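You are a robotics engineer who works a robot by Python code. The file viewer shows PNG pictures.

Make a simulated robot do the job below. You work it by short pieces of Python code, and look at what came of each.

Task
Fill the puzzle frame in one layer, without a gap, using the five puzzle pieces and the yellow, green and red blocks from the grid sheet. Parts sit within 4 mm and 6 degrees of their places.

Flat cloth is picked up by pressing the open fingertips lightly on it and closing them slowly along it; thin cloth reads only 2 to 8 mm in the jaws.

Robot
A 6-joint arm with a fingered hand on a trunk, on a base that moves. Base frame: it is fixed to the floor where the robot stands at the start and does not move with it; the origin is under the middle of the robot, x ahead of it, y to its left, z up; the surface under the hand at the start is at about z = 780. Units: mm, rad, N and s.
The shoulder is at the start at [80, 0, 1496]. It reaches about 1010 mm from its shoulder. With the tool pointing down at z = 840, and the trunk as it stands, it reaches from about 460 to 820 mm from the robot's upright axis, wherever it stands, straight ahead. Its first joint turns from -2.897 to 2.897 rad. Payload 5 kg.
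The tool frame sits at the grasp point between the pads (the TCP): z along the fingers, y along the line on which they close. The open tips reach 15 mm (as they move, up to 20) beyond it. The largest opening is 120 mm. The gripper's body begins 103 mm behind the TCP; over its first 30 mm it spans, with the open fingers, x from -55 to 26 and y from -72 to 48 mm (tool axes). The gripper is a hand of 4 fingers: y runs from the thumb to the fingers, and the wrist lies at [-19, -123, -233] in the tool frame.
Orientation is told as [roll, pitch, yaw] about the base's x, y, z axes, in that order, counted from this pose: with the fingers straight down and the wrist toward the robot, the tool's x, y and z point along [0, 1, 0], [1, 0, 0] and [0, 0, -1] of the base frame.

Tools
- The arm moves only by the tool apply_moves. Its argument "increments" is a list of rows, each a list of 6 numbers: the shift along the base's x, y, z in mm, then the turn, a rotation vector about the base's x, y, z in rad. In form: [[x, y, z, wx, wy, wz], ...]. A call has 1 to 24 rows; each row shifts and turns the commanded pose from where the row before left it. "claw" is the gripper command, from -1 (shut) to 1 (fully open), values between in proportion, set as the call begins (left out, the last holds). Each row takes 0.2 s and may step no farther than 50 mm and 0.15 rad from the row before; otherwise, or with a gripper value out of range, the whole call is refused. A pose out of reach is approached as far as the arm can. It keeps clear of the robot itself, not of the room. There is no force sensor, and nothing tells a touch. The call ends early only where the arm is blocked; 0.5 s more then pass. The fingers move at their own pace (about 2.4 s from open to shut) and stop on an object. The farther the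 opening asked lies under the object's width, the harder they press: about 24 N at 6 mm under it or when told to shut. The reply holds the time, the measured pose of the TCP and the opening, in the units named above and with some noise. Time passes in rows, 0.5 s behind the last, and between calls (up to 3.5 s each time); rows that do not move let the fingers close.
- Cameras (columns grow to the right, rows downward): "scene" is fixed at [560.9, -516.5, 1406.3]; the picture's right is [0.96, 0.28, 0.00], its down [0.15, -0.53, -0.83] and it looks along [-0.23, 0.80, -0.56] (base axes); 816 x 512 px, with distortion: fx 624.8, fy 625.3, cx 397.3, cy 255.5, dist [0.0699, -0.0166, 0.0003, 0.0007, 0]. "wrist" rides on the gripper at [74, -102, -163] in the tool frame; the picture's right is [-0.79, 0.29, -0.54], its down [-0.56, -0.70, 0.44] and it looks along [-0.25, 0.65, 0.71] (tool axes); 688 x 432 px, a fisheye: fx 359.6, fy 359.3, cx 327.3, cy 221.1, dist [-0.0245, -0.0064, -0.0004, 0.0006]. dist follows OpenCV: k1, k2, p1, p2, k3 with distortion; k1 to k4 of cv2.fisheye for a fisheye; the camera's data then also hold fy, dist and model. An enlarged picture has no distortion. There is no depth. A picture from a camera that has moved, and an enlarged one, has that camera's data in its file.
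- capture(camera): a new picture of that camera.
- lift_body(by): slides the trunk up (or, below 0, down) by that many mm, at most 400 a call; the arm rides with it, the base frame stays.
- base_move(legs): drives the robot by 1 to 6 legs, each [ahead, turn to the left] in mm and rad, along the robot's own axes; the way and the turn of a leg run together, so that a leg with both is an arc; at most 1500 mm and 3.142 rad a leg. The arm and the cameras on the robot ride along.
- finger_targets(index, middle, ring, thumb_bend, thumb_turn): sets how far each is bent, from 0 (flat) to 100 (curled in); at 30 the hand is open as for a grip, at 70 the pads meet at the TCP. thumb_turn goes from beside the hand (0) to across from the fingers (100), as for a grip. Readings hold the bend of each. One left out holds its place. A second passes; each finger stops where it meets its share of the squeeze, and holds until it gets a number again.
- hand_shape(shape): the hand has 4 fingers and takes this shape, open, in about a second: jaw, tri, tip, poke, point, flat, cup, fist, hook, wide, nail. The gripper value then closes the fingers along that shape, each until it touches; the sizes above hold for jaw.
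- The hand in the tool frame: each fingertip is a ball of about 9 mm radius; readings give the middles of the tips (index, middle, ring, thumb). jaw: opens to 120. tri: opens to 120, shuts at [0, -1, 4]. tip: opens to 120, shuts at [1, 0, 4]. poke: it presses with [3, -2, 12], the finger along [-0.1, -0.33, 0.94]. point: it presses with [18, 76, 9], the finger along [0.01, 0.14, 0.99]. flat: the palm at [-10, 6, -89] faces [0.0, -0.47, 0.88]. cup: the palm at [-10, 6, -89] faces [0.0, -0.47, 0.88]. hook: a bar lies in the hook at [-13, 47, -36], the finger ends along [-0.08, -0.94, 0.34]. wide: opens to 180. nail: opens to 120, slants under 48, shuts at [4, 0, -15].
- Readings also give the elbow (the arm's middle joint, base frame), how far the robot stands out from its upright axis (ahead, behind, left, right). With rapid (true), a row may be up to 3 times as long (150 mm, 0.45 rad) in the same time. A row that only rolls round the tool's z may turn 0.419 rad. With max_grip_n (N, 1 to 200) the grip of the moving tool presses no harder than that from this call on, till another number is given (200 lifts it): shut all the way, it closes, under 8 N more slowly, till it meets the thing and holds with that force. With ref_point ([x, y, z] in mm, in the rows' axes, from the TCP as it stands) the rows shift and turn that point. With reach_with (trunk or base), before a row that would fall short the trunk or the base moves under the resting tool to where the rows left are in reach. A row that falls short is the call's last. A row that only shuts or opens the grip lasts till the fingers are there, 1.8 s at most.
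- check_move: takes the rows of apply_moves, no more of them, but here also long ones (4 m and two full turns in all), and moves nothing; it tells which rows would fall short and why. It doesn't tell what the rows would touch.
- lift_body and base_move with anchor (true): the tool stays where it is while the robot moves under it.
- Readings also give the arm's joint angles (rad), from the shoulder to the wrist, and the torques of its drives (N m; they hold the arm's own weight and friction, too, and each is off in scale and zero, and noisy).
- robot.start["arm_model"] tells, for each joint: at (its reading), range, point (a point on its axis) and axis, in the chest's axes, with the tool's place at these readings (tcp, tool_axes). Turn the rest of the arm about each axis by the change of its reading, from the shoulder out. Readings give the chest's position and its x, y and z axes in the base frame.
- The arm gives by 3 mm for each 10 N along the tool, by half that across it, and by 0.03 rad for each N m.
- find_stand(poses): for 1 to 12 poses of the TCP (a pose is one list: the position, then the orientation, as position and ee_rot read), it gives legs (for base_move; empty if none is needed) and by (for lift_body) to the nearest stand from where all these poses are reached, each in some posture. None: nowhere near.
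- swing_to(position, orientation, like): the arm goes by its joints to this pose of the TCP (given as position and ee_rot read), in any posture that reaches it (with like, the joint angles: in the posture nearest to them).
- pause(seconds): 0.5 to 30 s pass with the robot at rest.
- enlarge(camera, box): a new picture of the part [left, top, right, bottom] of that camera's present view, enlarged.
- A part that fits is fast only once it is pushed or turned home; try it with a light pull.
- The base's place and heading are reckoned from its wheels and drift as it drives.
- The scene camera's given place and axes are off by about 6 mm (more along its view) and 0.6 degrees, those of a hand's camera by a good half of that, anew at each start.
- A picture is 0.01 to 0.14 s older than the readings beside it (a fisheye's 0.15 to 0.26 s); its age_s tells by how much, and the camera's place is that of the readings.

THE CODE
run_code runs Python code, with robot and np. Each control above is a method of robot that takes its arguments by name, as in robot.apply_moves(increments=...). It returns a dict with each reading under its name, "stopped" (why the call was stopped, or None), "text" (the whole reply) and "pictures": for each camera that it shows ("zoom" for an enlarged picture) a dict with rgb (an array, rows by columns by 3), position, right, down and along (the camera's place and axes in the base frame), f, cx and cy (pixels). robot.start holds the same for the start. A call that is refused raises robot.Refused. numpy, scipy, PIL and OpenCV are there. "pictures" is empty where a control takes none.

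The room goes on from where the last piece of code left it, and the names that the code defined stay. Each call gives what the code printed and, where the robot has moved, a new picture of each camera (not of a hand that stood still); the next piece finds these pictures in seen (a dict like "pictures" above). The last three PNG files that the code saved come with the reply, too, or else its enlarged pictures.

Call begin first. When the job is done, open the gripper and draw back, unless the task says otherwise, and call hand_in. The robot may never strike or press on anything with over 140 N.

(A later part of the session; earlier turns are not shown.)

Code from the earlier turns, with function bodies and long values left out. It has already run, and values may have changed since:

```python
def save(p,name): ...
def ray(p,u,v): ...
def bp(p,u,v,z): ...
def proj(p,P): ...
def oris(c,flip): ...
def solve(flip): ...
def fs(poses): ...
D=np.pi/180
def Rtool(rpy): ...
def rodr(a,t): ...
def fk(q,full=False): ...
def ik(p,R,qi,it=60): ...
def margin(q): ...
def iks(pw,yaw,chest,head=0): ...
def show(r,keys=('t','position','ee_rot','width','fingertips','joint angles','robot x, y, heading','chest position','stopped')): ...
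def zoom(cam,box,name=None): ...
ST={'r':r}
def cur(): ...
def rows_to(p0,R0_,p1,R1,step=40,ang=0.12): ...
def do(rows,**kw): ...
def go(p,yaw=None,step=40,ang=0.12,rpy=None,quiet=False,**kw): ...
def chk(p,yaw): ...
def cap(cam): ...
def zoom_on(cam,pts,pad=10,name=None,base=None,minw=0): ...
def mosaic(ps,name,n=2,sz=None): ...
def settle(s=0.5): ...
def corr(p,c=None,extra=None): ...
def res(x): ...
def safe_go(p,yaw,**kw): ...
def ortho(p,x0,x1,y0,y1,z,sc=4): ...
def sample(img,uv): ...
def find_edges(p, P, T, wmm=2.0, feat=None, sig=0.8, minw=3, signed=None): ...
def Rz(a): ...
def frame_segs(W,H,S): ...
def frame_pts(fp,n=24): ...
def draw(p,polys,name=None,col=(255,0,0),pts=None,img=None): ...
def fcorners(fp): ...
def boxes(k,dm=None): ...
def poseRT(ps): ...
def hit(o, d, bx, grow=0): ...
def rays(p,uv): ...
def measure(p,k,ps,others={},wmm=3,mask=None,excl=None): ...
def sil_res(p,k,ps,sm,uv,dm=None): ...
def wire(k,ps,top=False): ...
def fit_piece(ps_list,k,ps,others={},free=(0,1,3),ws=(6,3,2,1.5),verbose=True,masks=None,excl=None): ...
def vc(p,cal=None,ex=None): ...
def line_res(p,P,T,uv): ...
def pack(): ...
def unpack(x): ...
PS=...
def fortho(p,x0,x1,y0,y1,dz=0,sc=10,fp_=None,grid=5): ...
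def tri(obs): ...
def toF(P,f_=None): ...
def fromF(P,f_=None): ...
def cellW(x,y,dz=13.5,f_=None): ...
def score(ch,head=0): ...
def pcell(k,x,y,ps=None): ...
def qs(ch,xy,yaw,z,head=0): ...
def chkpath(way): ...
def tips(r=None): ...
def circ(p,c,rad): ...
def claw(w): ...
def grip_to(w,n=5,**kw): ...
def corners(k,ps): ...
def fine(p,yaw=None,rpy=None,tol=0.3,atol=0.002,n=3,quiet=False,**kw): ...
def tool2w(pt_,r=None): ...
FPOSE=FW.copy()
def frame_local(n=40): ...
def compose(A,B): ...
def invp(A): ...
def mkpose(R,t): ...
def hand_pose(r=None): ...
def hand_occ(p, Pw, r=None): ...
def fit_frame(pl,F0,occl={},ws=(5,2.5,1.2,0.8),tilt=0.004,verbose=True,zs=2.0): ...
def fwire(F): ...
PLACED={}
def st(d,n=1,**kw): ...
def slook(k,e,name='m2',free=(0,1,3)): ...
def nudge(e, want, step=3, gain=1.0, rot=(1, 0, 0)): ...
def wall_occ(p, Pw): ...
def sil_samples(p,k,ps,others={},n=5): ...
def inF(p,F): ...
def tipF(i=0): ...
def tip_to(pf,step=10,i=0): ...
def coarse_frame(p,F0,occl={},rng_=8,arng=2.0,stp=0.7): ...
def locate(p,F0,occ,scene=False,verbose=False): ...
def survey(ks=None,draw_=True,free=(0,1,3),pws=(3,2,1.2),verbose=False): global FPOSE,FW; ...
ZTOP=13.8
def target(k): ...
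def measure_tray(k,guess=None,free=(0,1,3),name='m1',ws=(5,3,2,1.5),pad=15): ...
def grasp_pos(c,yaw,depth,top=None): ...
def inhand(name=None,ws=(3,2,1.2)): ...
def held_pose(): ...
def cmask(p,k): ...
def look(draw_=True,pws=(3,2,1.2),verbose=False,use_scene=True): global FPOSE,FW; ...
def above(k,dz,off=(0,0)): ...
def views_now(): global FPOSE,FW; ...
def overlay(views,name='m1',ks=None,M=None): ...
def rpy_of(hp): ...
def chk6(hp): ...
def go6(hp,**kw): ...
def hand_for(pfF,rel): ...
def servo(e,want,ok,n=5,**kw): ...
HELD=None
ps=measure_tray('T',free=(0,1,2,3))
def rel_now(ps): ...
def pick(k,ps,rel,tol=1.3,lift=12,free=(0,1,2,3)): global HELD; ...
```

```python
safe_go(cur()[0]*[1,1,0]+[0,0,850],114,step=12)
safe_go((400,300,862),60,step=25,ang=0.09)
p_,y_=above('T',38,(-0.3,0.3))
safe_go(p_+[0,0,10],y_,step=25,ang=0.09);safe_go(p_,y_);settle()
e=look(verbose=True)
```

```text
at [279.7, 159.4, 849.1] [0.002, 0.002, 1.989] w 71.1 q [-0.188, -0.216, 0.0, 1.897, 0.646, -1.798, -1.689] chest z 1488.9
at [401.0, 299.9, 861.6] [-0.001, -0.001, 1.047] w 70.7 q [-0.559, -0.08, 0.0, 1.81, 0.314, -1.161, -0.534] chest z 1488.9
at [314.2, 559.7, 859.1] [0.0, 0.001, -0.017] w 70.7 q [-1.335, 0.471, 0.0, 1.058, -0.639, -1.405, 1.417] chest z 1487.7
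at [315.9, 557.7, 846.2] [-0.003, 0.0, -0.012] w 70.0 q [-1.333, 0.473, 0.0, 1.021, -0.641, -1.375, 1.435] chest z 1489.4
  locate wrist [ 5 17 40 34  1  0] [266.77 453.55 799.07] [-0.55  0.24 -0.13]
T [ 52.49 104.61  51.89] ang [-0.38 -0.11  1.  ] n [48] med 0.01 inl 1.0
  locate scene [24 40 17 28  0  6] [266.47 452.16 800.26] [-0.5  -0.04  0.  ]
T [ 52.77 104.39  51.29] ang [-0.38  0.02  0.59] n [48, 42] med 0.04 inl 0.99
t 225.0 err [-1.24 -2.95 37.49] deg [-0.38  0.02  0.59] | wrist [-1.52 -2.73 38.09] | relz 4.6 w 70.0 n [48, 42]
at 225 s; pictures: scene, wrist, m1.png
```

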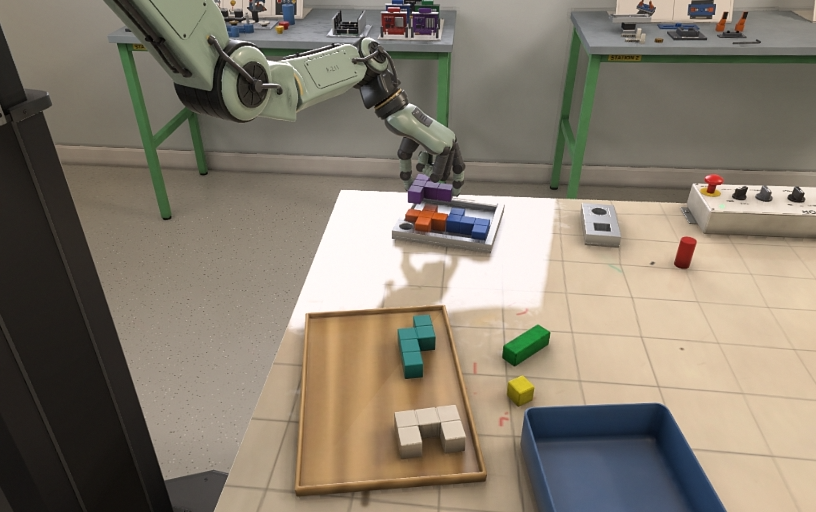

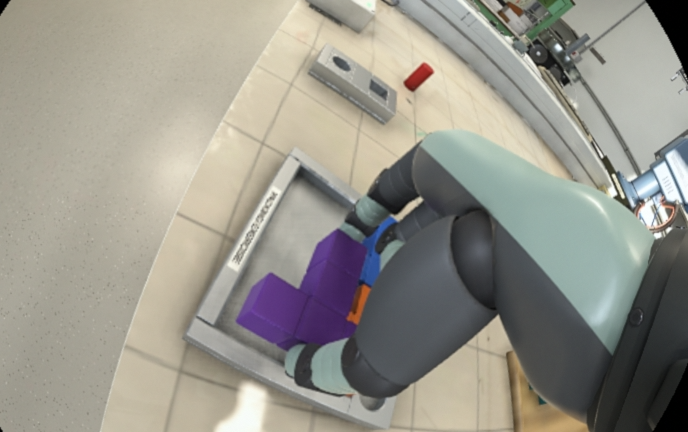

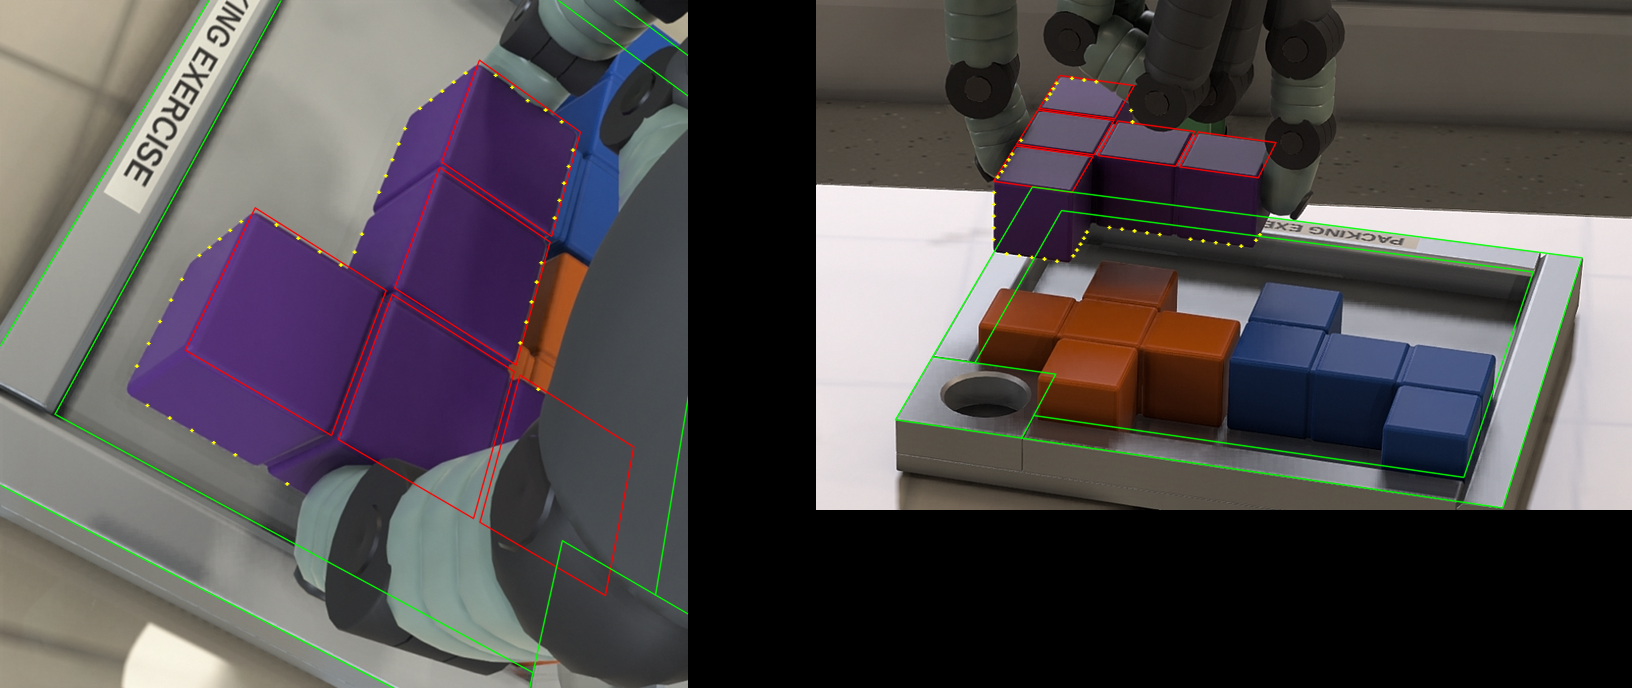

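```python
nudge(e,(-0.9,0.9,29,0),rot=(1,1,1));e=look(draw_=False)
e=servo(e,(-0.9,0.9,28.5,0),lambda e:-2.2<e[0]<0 and -0.2<e[1]<2.2 and abs(e[3])<0.7*D)
nudge(e,(-0.7,0.7,21,0));e=look(draw_=False)
nudge(e,(0.2,-0.4,15,0));e=look(draw_=False)
e=servo(e,(0.2,-0.4,14,0),lambda e:abs(e[0]-0.2)<0.7 and abs(e[1]+0.4)<0.8 and abs(e[3])<0.7*D)
e=look()
```

```text
t 226.1 err [-0.35 -0.12 30.15] deg [-0.43  0.15  0.06] | wrist [-0.85  0.27 31.28] | relz 3.3 w 70.0 n [48, 42]
  frame shift in scene [-0.21  0.73]
t 227.2 err [-0.52  1.45 21.42] deg [-0.02  0.32 -0.16] | wrist [-1.04  1.94 22.87] | relz 5.2 w 70.0 n [48, 31]
t 228.1 err [-0.05 -1.36 15.26] deg [0.23 0.37 0.04] | wrist [-0.32 -1.3  15.72] | relz 5.8 w 70.0 n [48, 23]
t 228.5 err [ 0.21  0.12 13.22] deg [-0.03  0.22  0.17] | wrist [-0.31  0.59 14.53] | relz 3.6 w 70.0 n [48, 23]
t 228.5 err [ 0.22  0.2  13.2 ] deg [0.01 0.08 0.25] | wrist [-0.24  0.59 14.32] | relz 3.7 w 70.0 n [48, 23]
at 229 s; pictures: scene, wrist, m1.png
```

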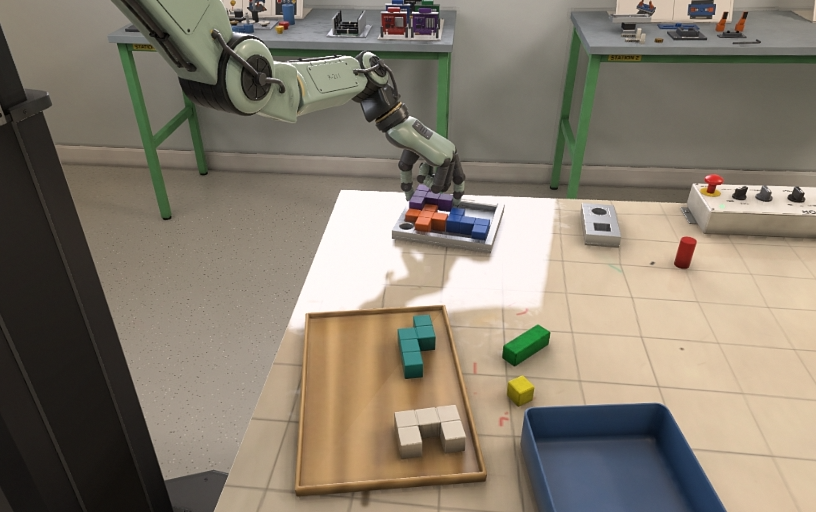

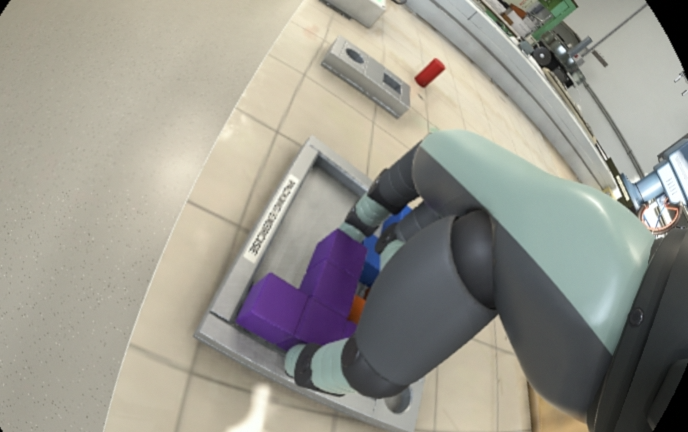

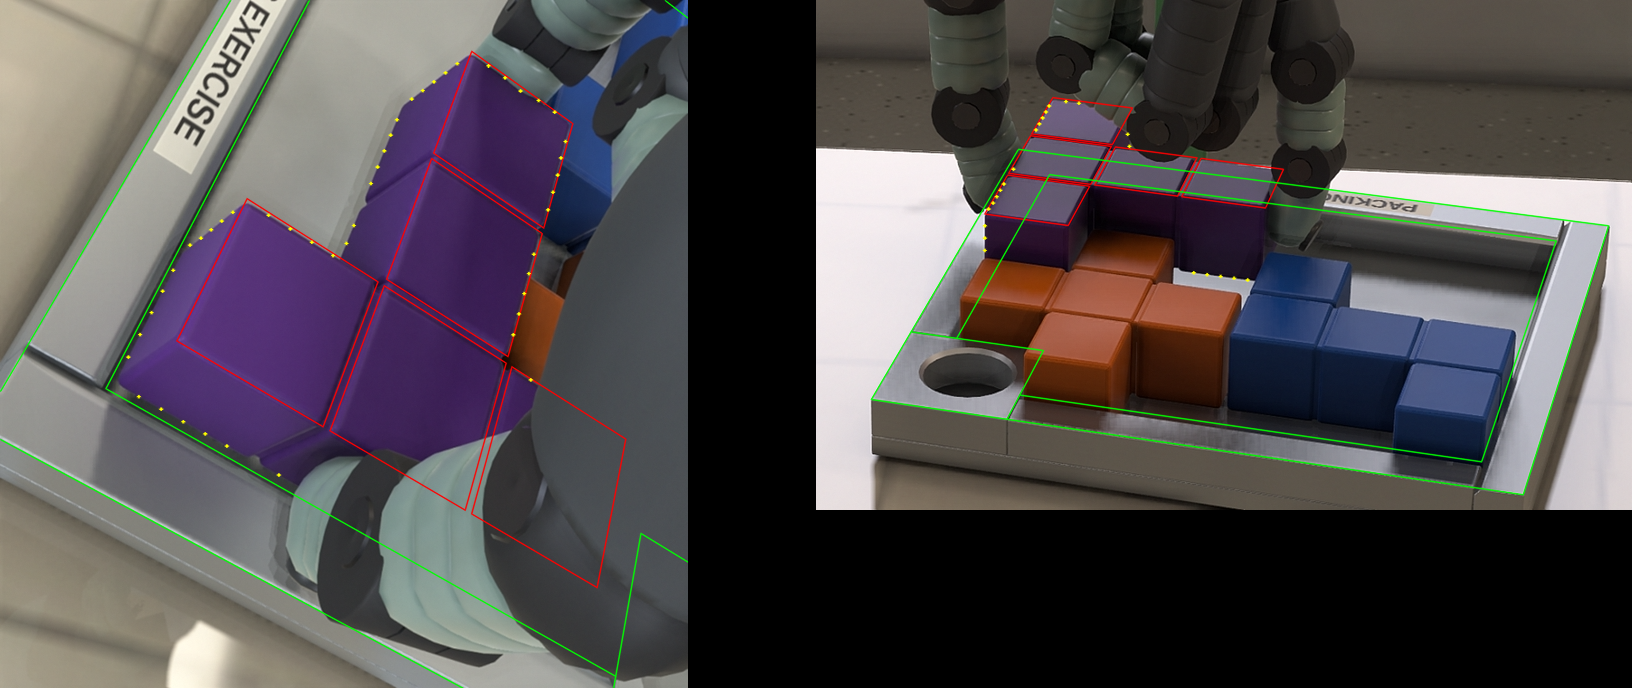

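```python
nudge(e,(0.1,-0.5,6.8,0));e=look(draw_=False)
e=servo(e,(-0.2,-0.6,6.0,0),lambda e:e[0]<0.5 and -1.5<e[1]<0.3 and abs(e[3])<0.7*D and e[2]<7.6)
print(tipF(3),tipF(0))
def release(w,e,n=6):
    global HELD
    k=HELD['k'];grip_to(w,n=n)
    PLACED[k]=target(k)+[e[0],e[1],min(e[2]/3,3),e[3],0,0];HELD=None
    survey(ks=[k],free=range(6),pws=(6,4,2,1.2));print(tipF(3),tipF(0))
release(104,e)
```

```text
t 229.4 err [0.33 0.02 7.62] deg [0.31 1.8  0.27] | wrist [-0.72  0.89  9.22] | relz 5.2 w 69.9 n [36, 17]
t 230.1 err [-0.05 -0.49  6.4 ] deg [0.02 3.05 0.42] | wrist [-0.86 -0.05  7.55] | relz 5.1 w 70.0 n [36, 16]
[  7.09 105.29  11.65] [ 98.4  104.9   10.02]
w 102.0 tips [0.2, 61.0, 4.3] [0.1, -62.2, 3.0]
  T err [-0.01 -0.31  0.1 ] deg [ 0.07 -0.01  0.17] n [35, 14]
  frame in scene: shift [ 0.19 -0.96] deg 0.03
[-14.94 108.16   9.42] [108.26 107.95   8.88]
at 232 s; pictures: scene, wrist, m1.png
```

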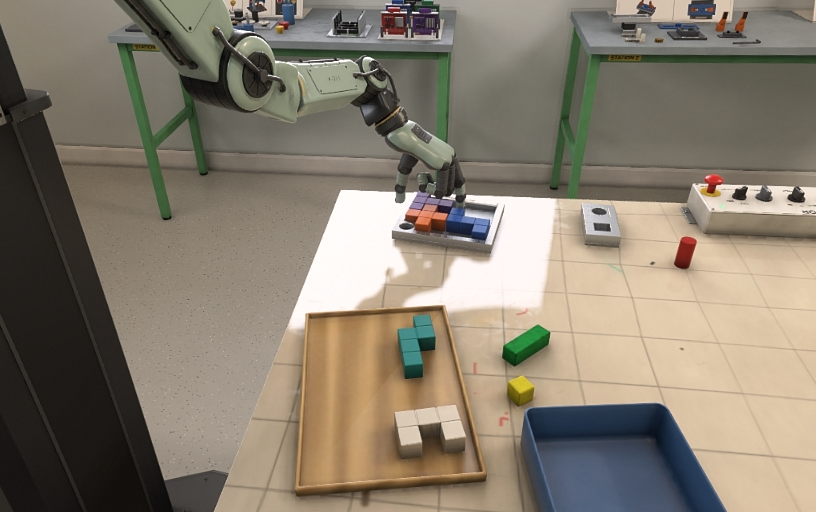

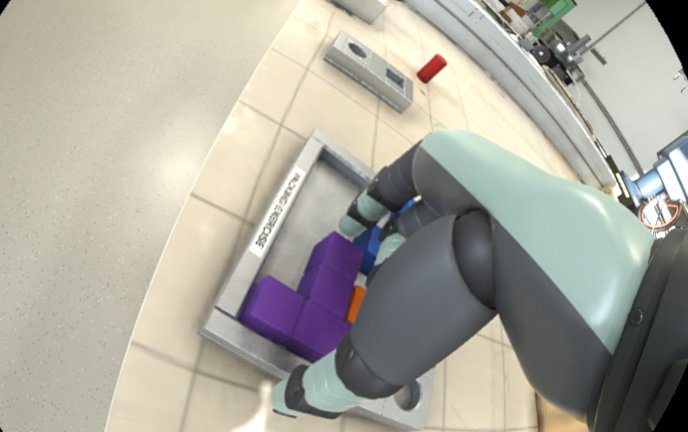

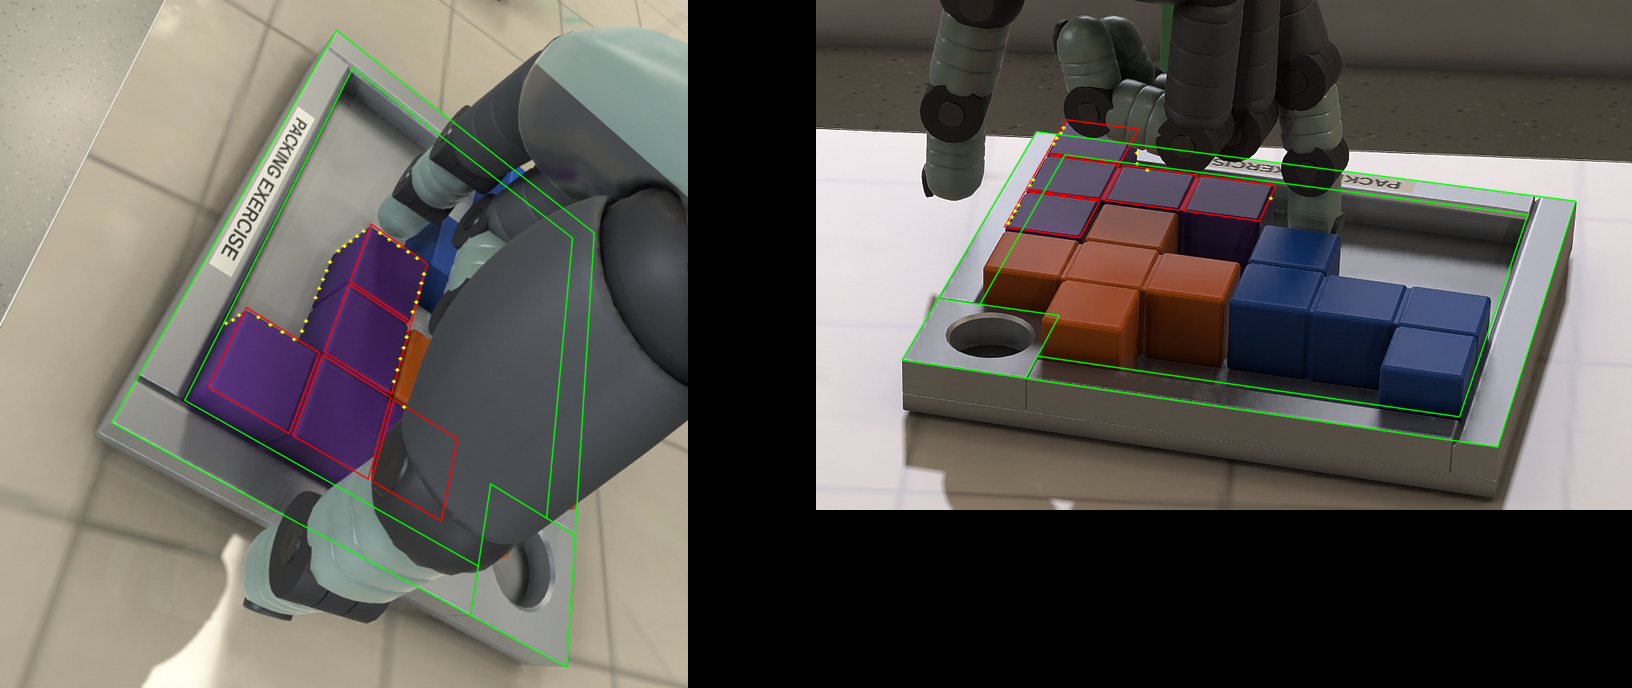

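```python
PLACED['T'][[2,4,5]]=[ZTOP,0,0]
go(cur()[0]+[0,0,24],step=6);safe_go((400,450,880),10)
grip_to(42,n=7)
for k in 'NU':
    c=corr(zoom_on('scene',corners(k,PS[k]),pad=15))
    PS[k],M=fit_piece([c],k,PS[k],ws=(8,5,3,1.5))
safe_go((480,150,865),60)
safe_go((*PS['U'][:2],850),90)
safe_go((*(PS['U'][:2]),838),np.degrees(PS['U'][3]));settle()
ps=measure_tray('U',free=(0,1,2,3))
```

```text
at [316.7, 560.7, 838.7] [-0.001, -0.013, -0.011] w 102.0 q [-1.337, 0.483, 0.0, 0.974, -0.658, -1.342, 1.461] chest z 1489.4
at [398.5, 450.4, 879.2] [0.004, 0.001, 0.176] w 102.0 q [-1.073, 0.209, 0.0, 1.513, -0.503, -1.316, 0.923] chest z 1489.9
w 40.8 tips [0.3, 29.5, 4.9] [-0.2, -30.5, 4.8]
N [375.66 163.75 809.37] ang [113.01] n [52] med 0.04 inl 0.87
U [440.26  19.58 809.37] ang [115.03] n [42] med 0.04 inl 0.76
at [481.0, 149.7, 865.1] [-0.003, -0.012, 1.05] w 40.9 q [-0.084, -0.01, 0.0, 1.738, 0.539, -1.349, -0.988] chest z 1487.9
at [439.0, 18.6, 850.6] [-0.004, 0.009, 1.569] w 40.9 q [0.251, 0.075, 0.0, 1.604, 0.635, -1.806, -1.71] chest z 1488.8
at [442.3, 19.9, 837.0] [-0.003, 0.0, 2.008] w 40.9 q [0.182, 0.197, 0.0, 1.407, 0.559, -1.955, -2.07] chest z 1488.0
U [441.35  18.09 811.05] ang [114.85] n [58] med 0.09 inl 0.94
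at 243 s; pictures: scene, wrist, m1.png
```

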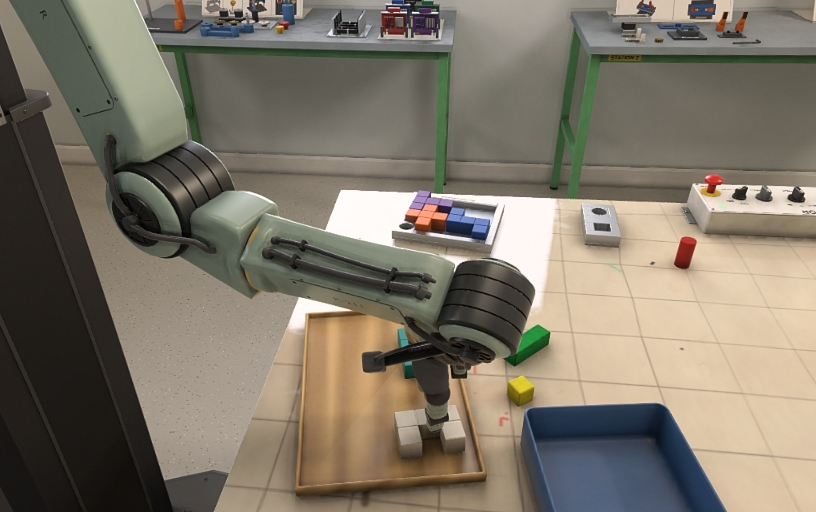

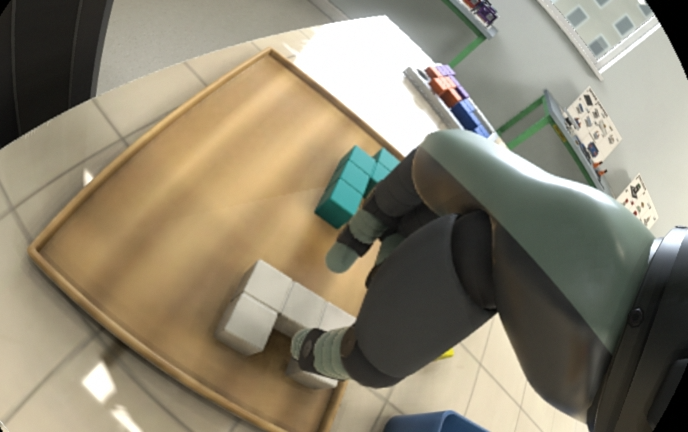

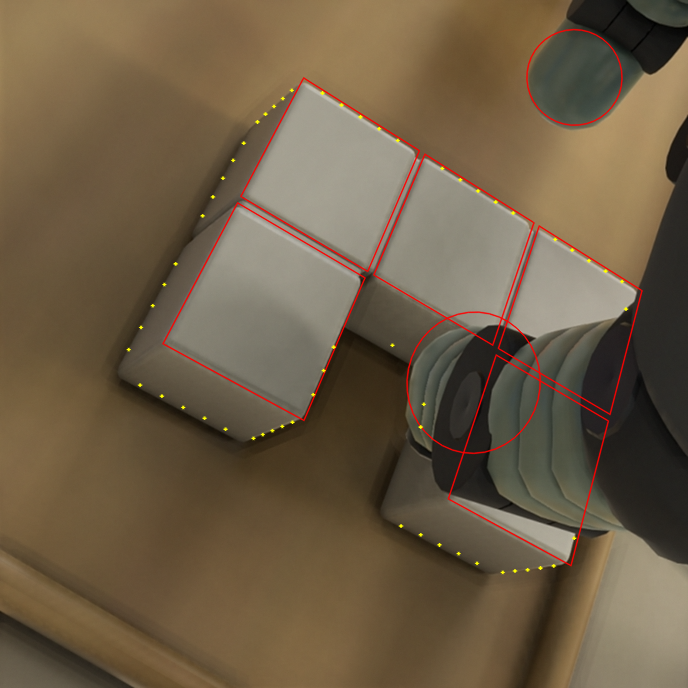

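```python
_measure=measure
def measure(p,k,ps,others={},wmm=3,mask=None,excl=None):
    if k!='U' or (wmm>2.6 and not p.get('inF')): return _measure(p,k,ps,others,wmm,mask,excl)
    sm,Pw,Tw,Nw=sil_samples(p,k,ps,others)
    if len(sm)==0: return sm,np.zeros((0,2))
    img=np.asarray(p['rgb'],float)+8;lg=np.log(img);m=lg.mean(2,keepdims=True)
    feat=np.concatenate([m*60,(lg-m)*160],2)
    uv,n,g=find_edges(p,Pw,Tw,wmm,feat=feat,sig=1.0)
    ok=g>1.5
    if p.get('cam')=='wrist':
        if p.get('inF'):
            R,t=poseRT(FPOSE);q=dict(p,position=R@p['position']+t);ok&=~hand_occ(q,Pw@R.T+t)
        else: ok&=~hand_occ(p,Pw)
    return sm[ok],uv[ok]
ps=measure_tray('U',guess=ps,free=(0,1,2,3),ws=(2.5,1.5,1.0),name='m3')
pick('U',ps,[-0.6,-0.6,4.0,0],tol=1.2,lift=10)
```

```text
U [441.27  17.72 811.49] ang [114.85] n [55] med 0.04 inl 0.98
U [440.1   18.93 810.78] ang [114.94] n [49] med 0.03 inl 0.98
U [441.31  18.96 810.67] ang [115.06] n [39] med 0.04 inl 0.98
  rel [-0.56 -2.07  4.16] 0.18082077379087666
U [441.36  17.93 812.25] ang [115.4] n [39] med 0.03 inl 0.95
  rel [-0.58 -0.36  5.75] 0.12467206292726765
U [440.32  17.19 813.02] ang [114.9] n [39] med 0.02 inl 0.98
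  rel [-1.31  1.69  3.23] -0.37792938485172617
width: 19.6; fingertips: [[3.0, 16.9, 5.0], [-10.5, -3.9, -68.0], [-33.2, -6.0, -77.2], [0.3, -21.0, 3.5]]
t 249.4 rel [-3.35  2.06  1.93] [ 5.45  0.95 -0.62] n 49 w 19.6 [3.0, 16.9, 5.0] [0.3, -21.0, 3.5]
t 250.5 rel [-3.27  1.21  3.66] [ 3.75  0.9  -0.72] n 48 w 19.6 [3.0, 16.9, 5.0] [0.3, -21.0, 3.5]
t 252.5 rel [-2.18  1.2   3.54] [-2.83  2.58  2.11] n 38 w 19.4 [0.9, 18.3, 5.3] [2.4, -20.4, 3.2]
at 253 s; pictures: scene, wrist, m3.png, m1.png, m2.png
```

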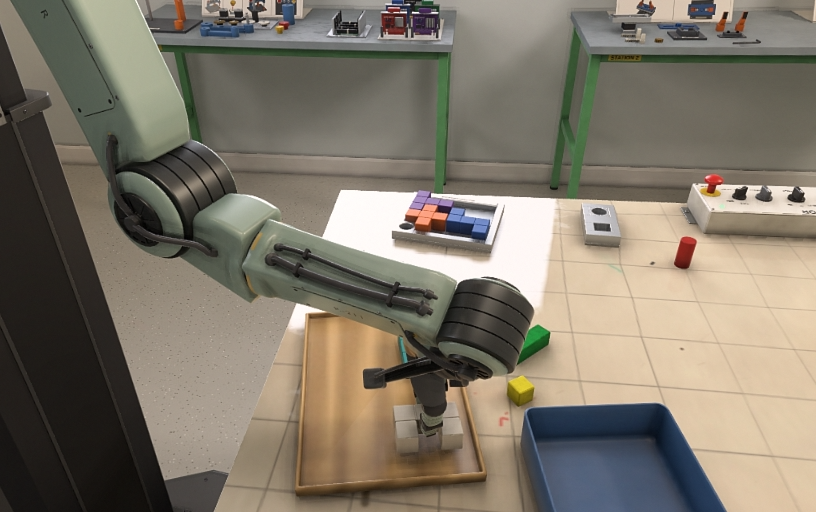

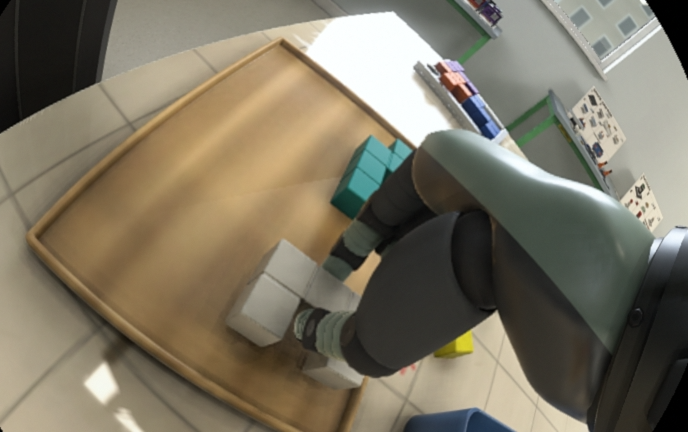

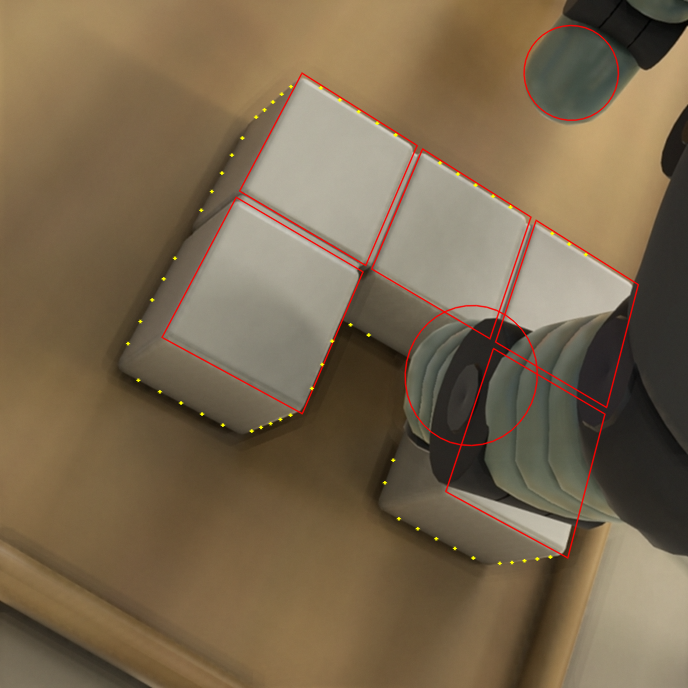

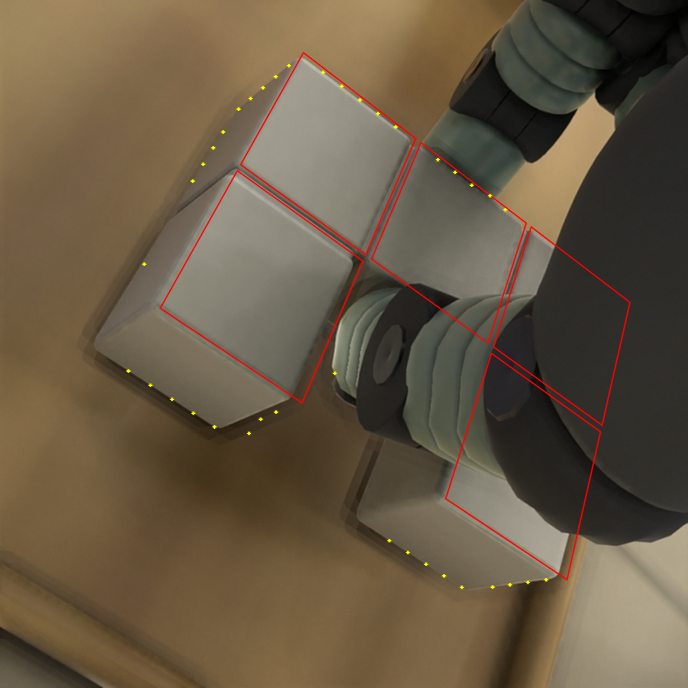

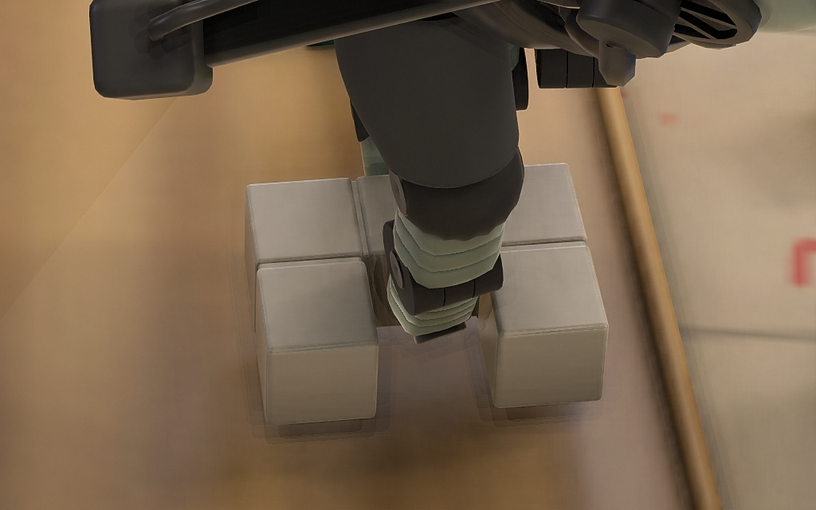

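```python
def logtips(n,dt=0.5):
    prev=None
    for i in range(n):
        r=settle(dt);s_=(r['fingertips'][0],r['fingertips'][3])
        if s_!=prev: print(r['t'],s_,r['width'],'ang %.1f'%np.degrees(np.arctan2(s_[0][0]-s_[1][0],s_[0][1]-s_[1][1])))
        prev=s_
logtips(24)
inhand(ws=(4,3,2,1.2))
print('8 N');do([[0]*6]*2,claw=-1,max_grip_n=8);logtips(24)
inhand('m1',ws=(4,3,2,1.2))
```

```text
253.0 ([1.7, 17.6, 6.1], [2.4, -20.4, 3.2]) 19.4 ang -1.1
253.5 ([1.7, 17.6, 6.1], [0.8, -20.0, 2.4]) 19.4 ang 1.4
254.0 ([1.7, 17.6, 6.1], [0.2, -19.5, 2.9]) 19.4 ang 2.3
261.7 ([5.9, 17.6, 5.2], [0.2, -19.5, 2.9]) 19.1 ang 8.7
262.2 ([9.0, 17.4, 5.3], [0.2, -19.5, 2.9]) 19.1 ang 13.4
262.7 ([7.5, 17.0, 4.4], [0.7, -19.8, 3.3]) 19.3 ang 10.5
263.2 ([1.4, 17.6, 4.2], [7.3, -20.3, 2.7]) 19.1 ang -8.8
263.7 ([1.4, 17.6, 4.2], [7.7, -21.3, 3.3]) 19.0 ang -9.2
264.2 ([1.4, 17.6, 4.2], [5.9, -21.3, 3.1]) 19.2 ang -6.6
264.8 ([1.4, 17.6, 4.2], [3.5, -20.6, 3.3]) 19.4 ang -3.1
t 264.8 rel [-3.42  2.42  3.47] [-6.98  2.47 -1.24] n 51 w 19.4 [1.4, 17.6, 4.2] [3.5, -20.6, 3.3]
8 N
266.2 ([2.0, 18.0, 5.6], [1.1, -21.6, 2.5]) 21.1 ang 1.3
266.7 ([0.2, 18.1, 3.9], [0.8, -22.0, 3.9]) 20.8 ang -0.9
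268.7 ([0.2, 18.1, 3.9], [0.0, -22.1, 2.9]) 21.1 ang 0.3
273.8 ([0.8, 19.2, 5.9], [0.4, -21.3, 4.2]) 19.2 ang 0.6
274.3 ([0.8, 19.2, 5.9], [1.7, -21.2, 4.4]) 18.5 ang -1.3
276.4 ([1.7, 18.4, 5.4], [0.3, -20.8, 3.5]) 19.7 ang 2.0
t 277.9 rel [-2.73  0.44  3.19] [2.17 0.8  0.82] n 49 w 19.8 [1.7, 18.4, 5.4] [0.3, -20.8, 3.5]
at 278 s; pictures: scene, wrist, m1.png
```

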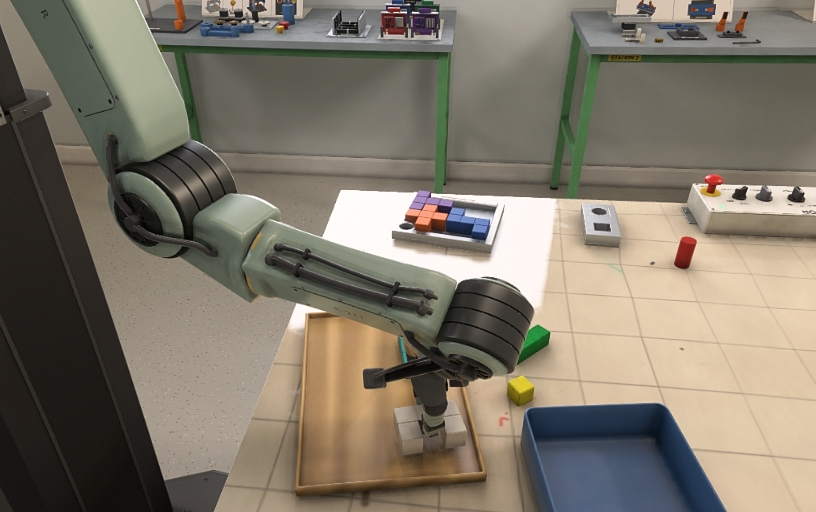

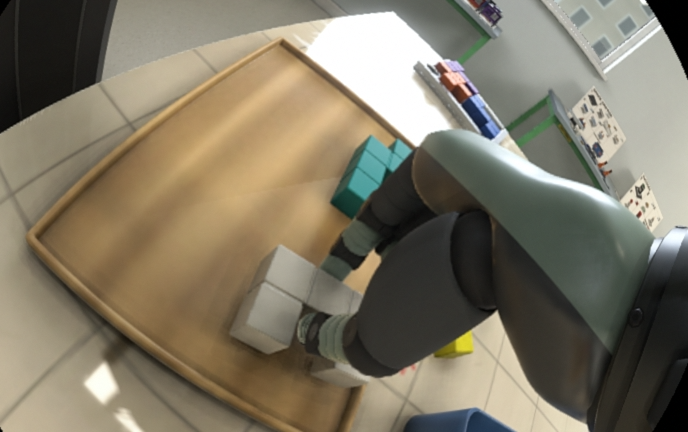

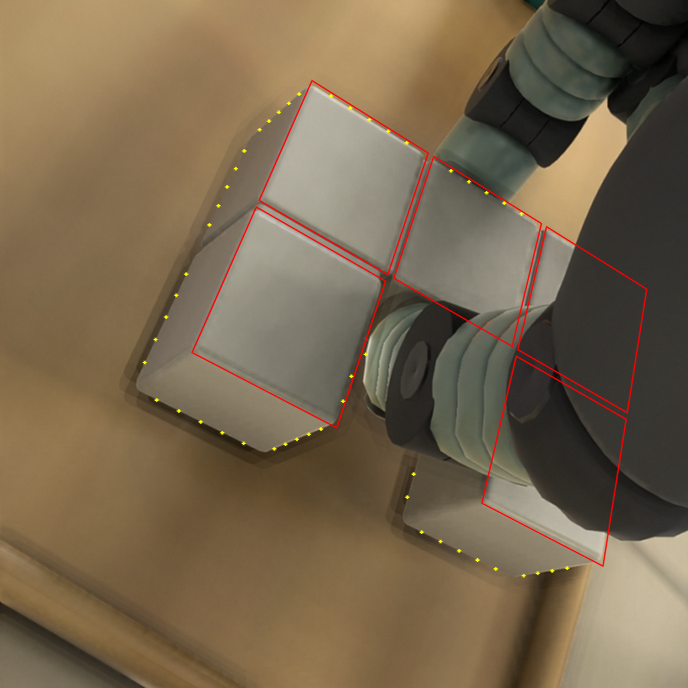

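```python
safe_go(cur()[0]*[1,1,0]+[0,0,838],115,step=8)
safe_go((455,70,850),85,step=15,ang=0.09)
safe_go((500,320,860),30,step=25,ang=0.09)
inhand(ws=(4,3,2,1.2))
ST['r']=robot.lift_body(by=-45,anchor=True);show(ST['r'])
inhand(ws=(4,3,2,1.2))
p_,y_=above('U',36,(2,2))
safe_go(p_+[0,0,10],y_,step=25,ang=0.09);safe_go(p_,y_);settle()
e=look(verbose=True,pws=(4,2.5,1.5,1.0))
```

```text
at [441.1, 20.9, 837.4] [-0.004, 0.001, 2.003] w 19.2 q [0.185, 0.19, 0.0, 1.419, 0.559, -1.957, -2.068] chest z 1488.0
at [455.8, 68.3, 851.0] [-0.003, 0.0, 1.488] w 19.2 q [0.134, 0.065, 0.0, 1.616, 0.649, -1.688, -1.55] chest z 1489.5
at [498.2, 321.9, 858.9] [-0.001, -0.001, 0.527] w 19.1 q [-0.618, 0.093, 0.0, 1.606, -0.065, -1.054, 0.103] chest z 1489.4
t 283.0 rel [-2.07  1.4   2.38] [0.94 1.08 1.44] n 38 w 19.1 [1.7, 18.4, 5.4] [1.1, -21.0, 4.5]
t: 284.1; position: [498.3, 320.0, 859.4]; ee_rot: [0.003, -0.001, 0.522]; width: 19.1; fingertips: [[1.7, 18.4, 5.4], [-11.1, -3.1, -69.6], [-33.1, -5.0, -77.7], [1.1, -21.0, 4.5]]; joint angles: [-0.616, 0.101, 0.0, 1.73, -0.059, -1.187, 0.098]; robot x, y, heading: [-21.7, 2.7, -0.0]; chest position: [-19.4, -0.2, 1443.7]; stopped: None
t 284.1 rel [-1.95  0.85  1.08] [0.81 0.77 1.04] n 43 w 19.1 [1.7, 18.4, 5.4] [1.1, -21.0, 4.5]
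at [433.3, 560.0, 858.6] [-0.001, 0.005, -0.019] w 19.1 q [-1.141, 0.588, 0.0, 0.993, -0.6, -1.339, 1.229] chest z 1444.9
at [431.0, 560.1, 849.0] [0.001, -0.004, -0.028] w 19.1 q [-1.147, 0.586, 0.0, 0.96, -0.614, -1.312, 1.264] chest z 1444.9
  locate wrist [20  4 35  0  0  0] [265.48 453.59 799.13] [-0.6   0.17 -0.23]
U [163.36 109.82  50.05] ang [-0.18 -0.2  -0.11] n [49] med 0.06 inl 1.0
  locate scene [25 40 21 39  1  7] [266.44 452.23 800.27] [-0.49 -0.1   0.  ]
U [163.32 109.86  50.44] ang [-0.14  0.19  0.41] n [49, 50] med 0.07 inl 0.9
t 287.8 err [ 2.64  2.51 36.64] deg [-0.14  0.19  0.41] | wrist [ 2.68  2.47 36.25] | relz 1.5 w 19.1 n [49, 50]
at 288 s; pictures: scene, wrist, m1.png
```

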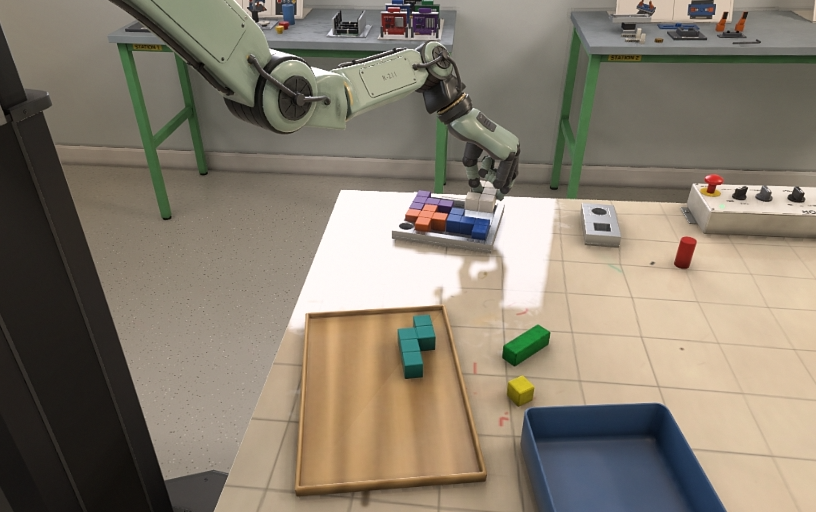

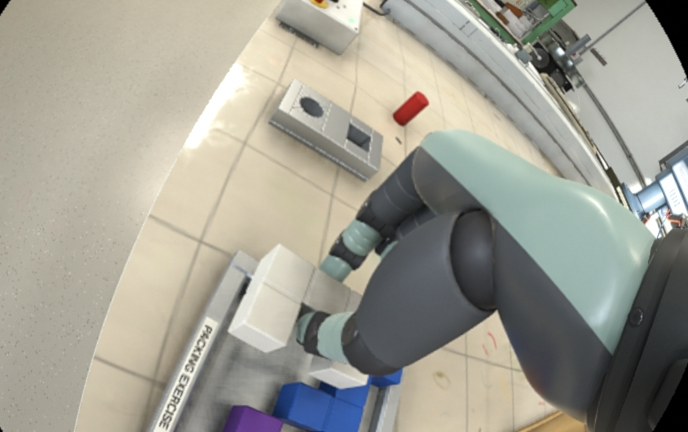

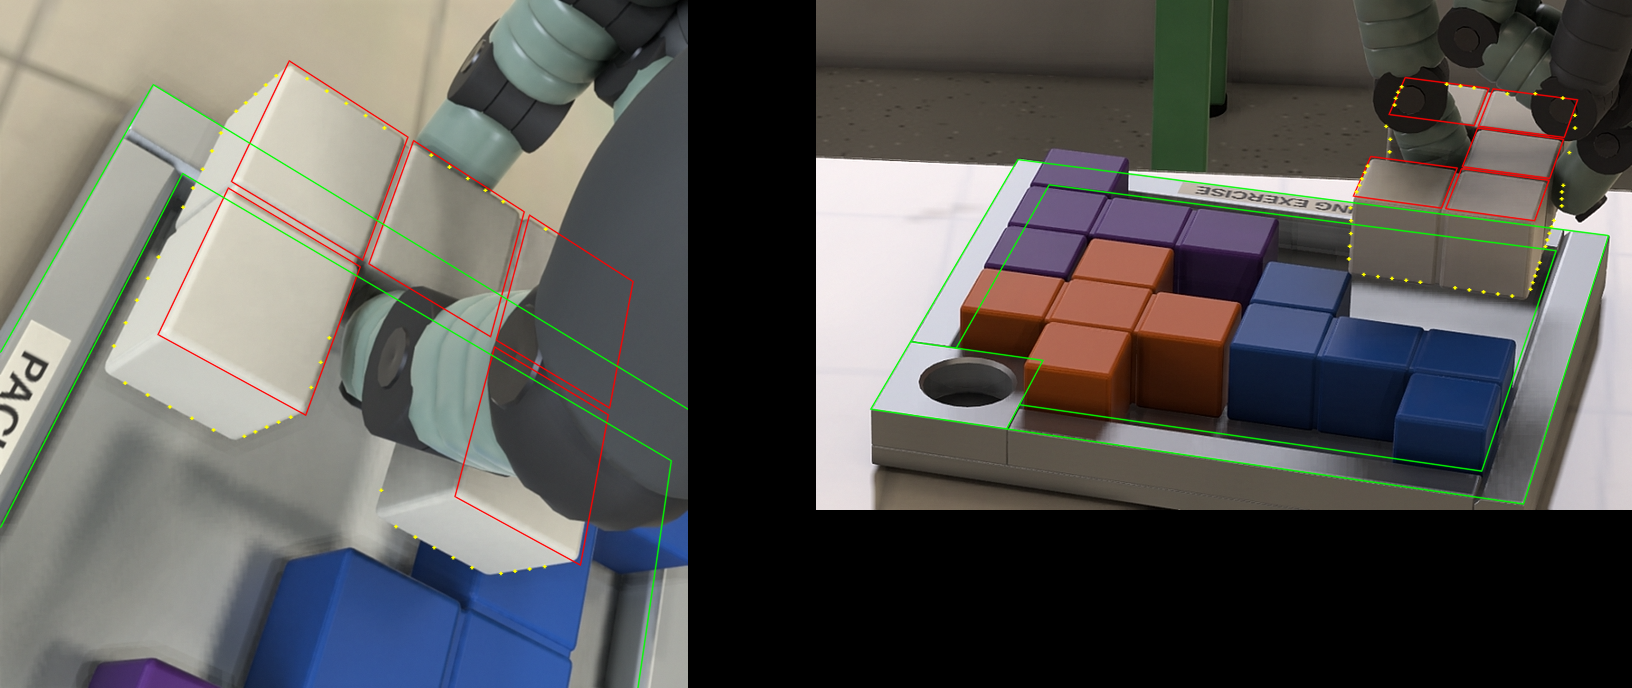

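```python
nudge(e,(1.8,1.8,19,0),step=5);e=look(draw_=False)
nudge(e,(0.2,-0.3,14,0));e=look(draw_=False)
e=servo(e,(0.2,-0.3,13.5,0),lambda e:abs(e[0]-0.2)<0.9 and abs(e[1]+0.3)<1.0 and abs(e[3])<1.0*D,n=3)
e=look()
```

```text
locate wrist [19  4 34  0  0  0] [264.69 453.68 797.55] [-0.66  0.18 -0.17]
t 288.9 err [ 1.93  1.27 20.  ] deg [ 0.02 -0.02 -0.34] | wrist [ 1.82  1.39 20.3 ] | relz 2.2 w 19.1 n [44, 38]
t 289.8 err [-3.54 -0.01 13.21] deg [0.91 0.35 0.5 ] | wrist [-4.36  0.35 14.45] | relz 0.7 w 19.1 n [36, 24]
  locate wrist [18  4 33  0  0  0] [266.67 452.66 799.66] [-0.91  0.17 -0.16]
t 290.5 err [ 2.48  0.49 12.75] deg [ 0.13 -0.1  -1.48] | wrist [ 2.21  0.63 13.39] | relz 1.1 w 19.1 n [41, 35]
  locate wrist [18  5 33  0  0  0] [264.25 453.5  799.19] [-0.69  0.17 -0.17]
t 291.0 err [ 2.46 -0.17 15.45] deg [-0.81 -0.46 -1.9 ] | wrist [ 3.72 -0.51 14.09] | relz 4.4 w 19.1 n [41, 35]
  locate wrist [18  5 34  0  0  0] [264.19 452.7  798.16] [-0.12  0.18 -0.17]
t 291.7 err [ 0.86 -1.07 12.98] deg [-0.56  0.15  0.47] | wrist [ 1.27 -1.27 12.38] | relz 2.6 w 19.1 n [41, 31]
  locate wrist [17  5 34  0  0  0] [264.24 452.66 798.15] [-0.11  0.17 -0.15]
t 291.7 err [ 0.8  -1.22 13.09] deg [-0.48  0.79  0.41] | wrist [ 1.06 -1.24 12.76] | relz 2.6 w 19.1 n [40, 34]
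at 292 s; pictures: scene, wrist, m1.png
```

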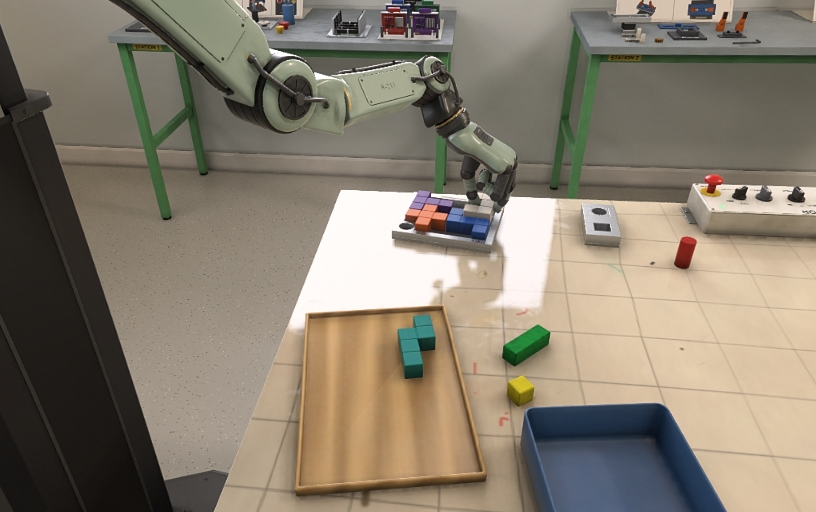

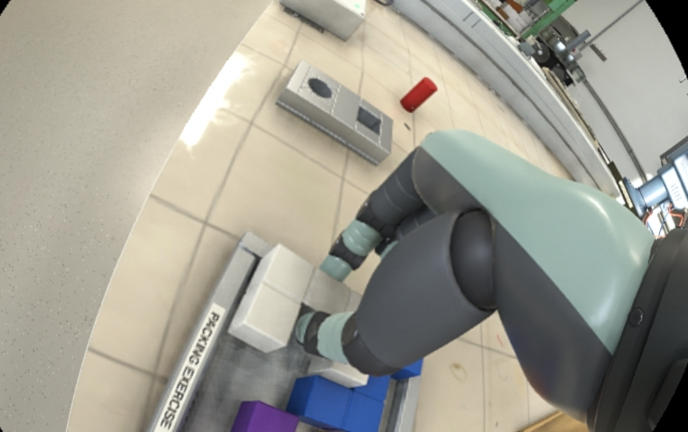

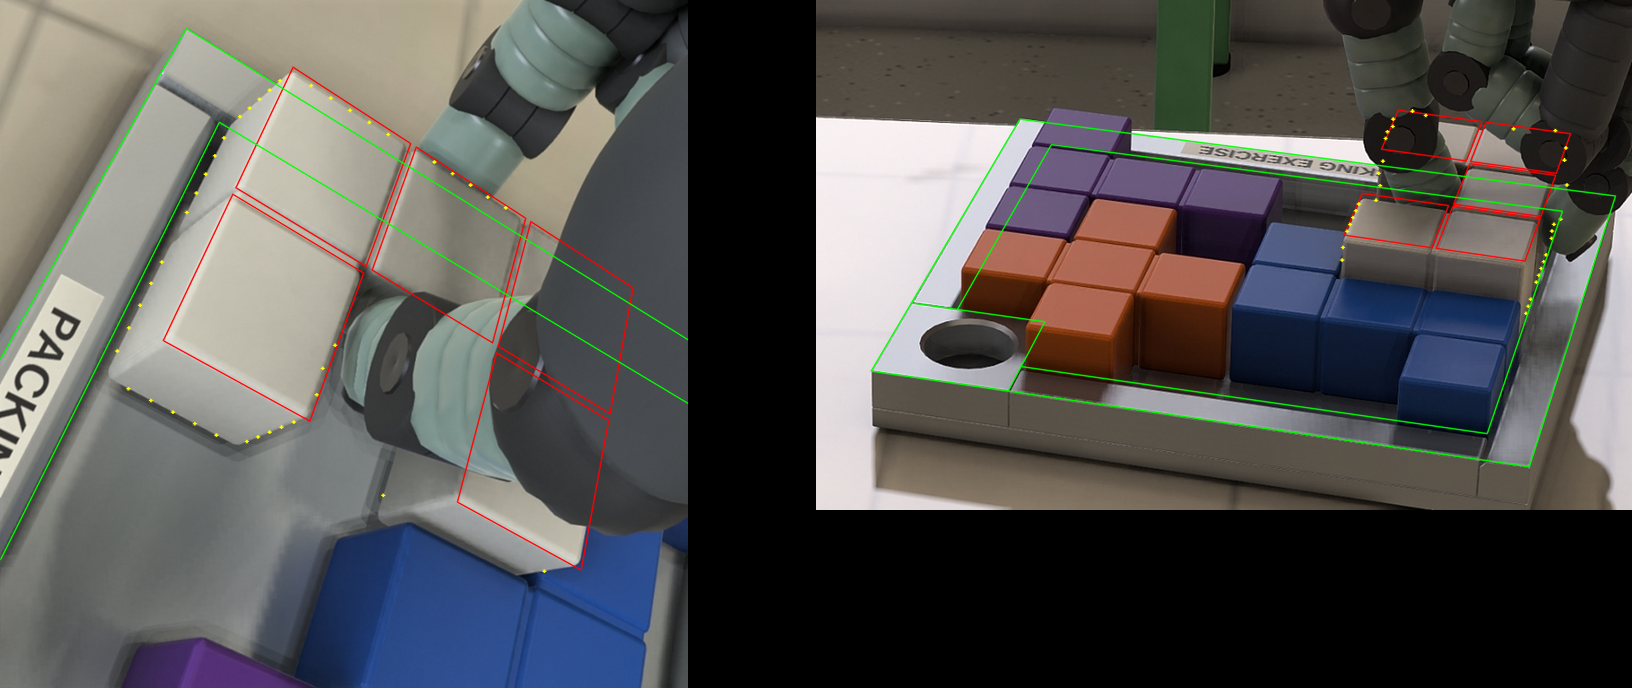

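```python
nudge(e,(0.1,-0.4,5.0,0));e=look();print(tipF(0),tipF(3))
```

```text
t 292.6 err [-0.14 -2.61  6.02] deg [-0.56  3.65  4.33] | wrist [-0.67 -2.5   6.73] | relz 4.7 w 19.1 n [37, 31]
[182.82 105.61   9.78] [143.41 105.55  10.61]
at 293 s; pictures: scene, wrist, m1.png
```

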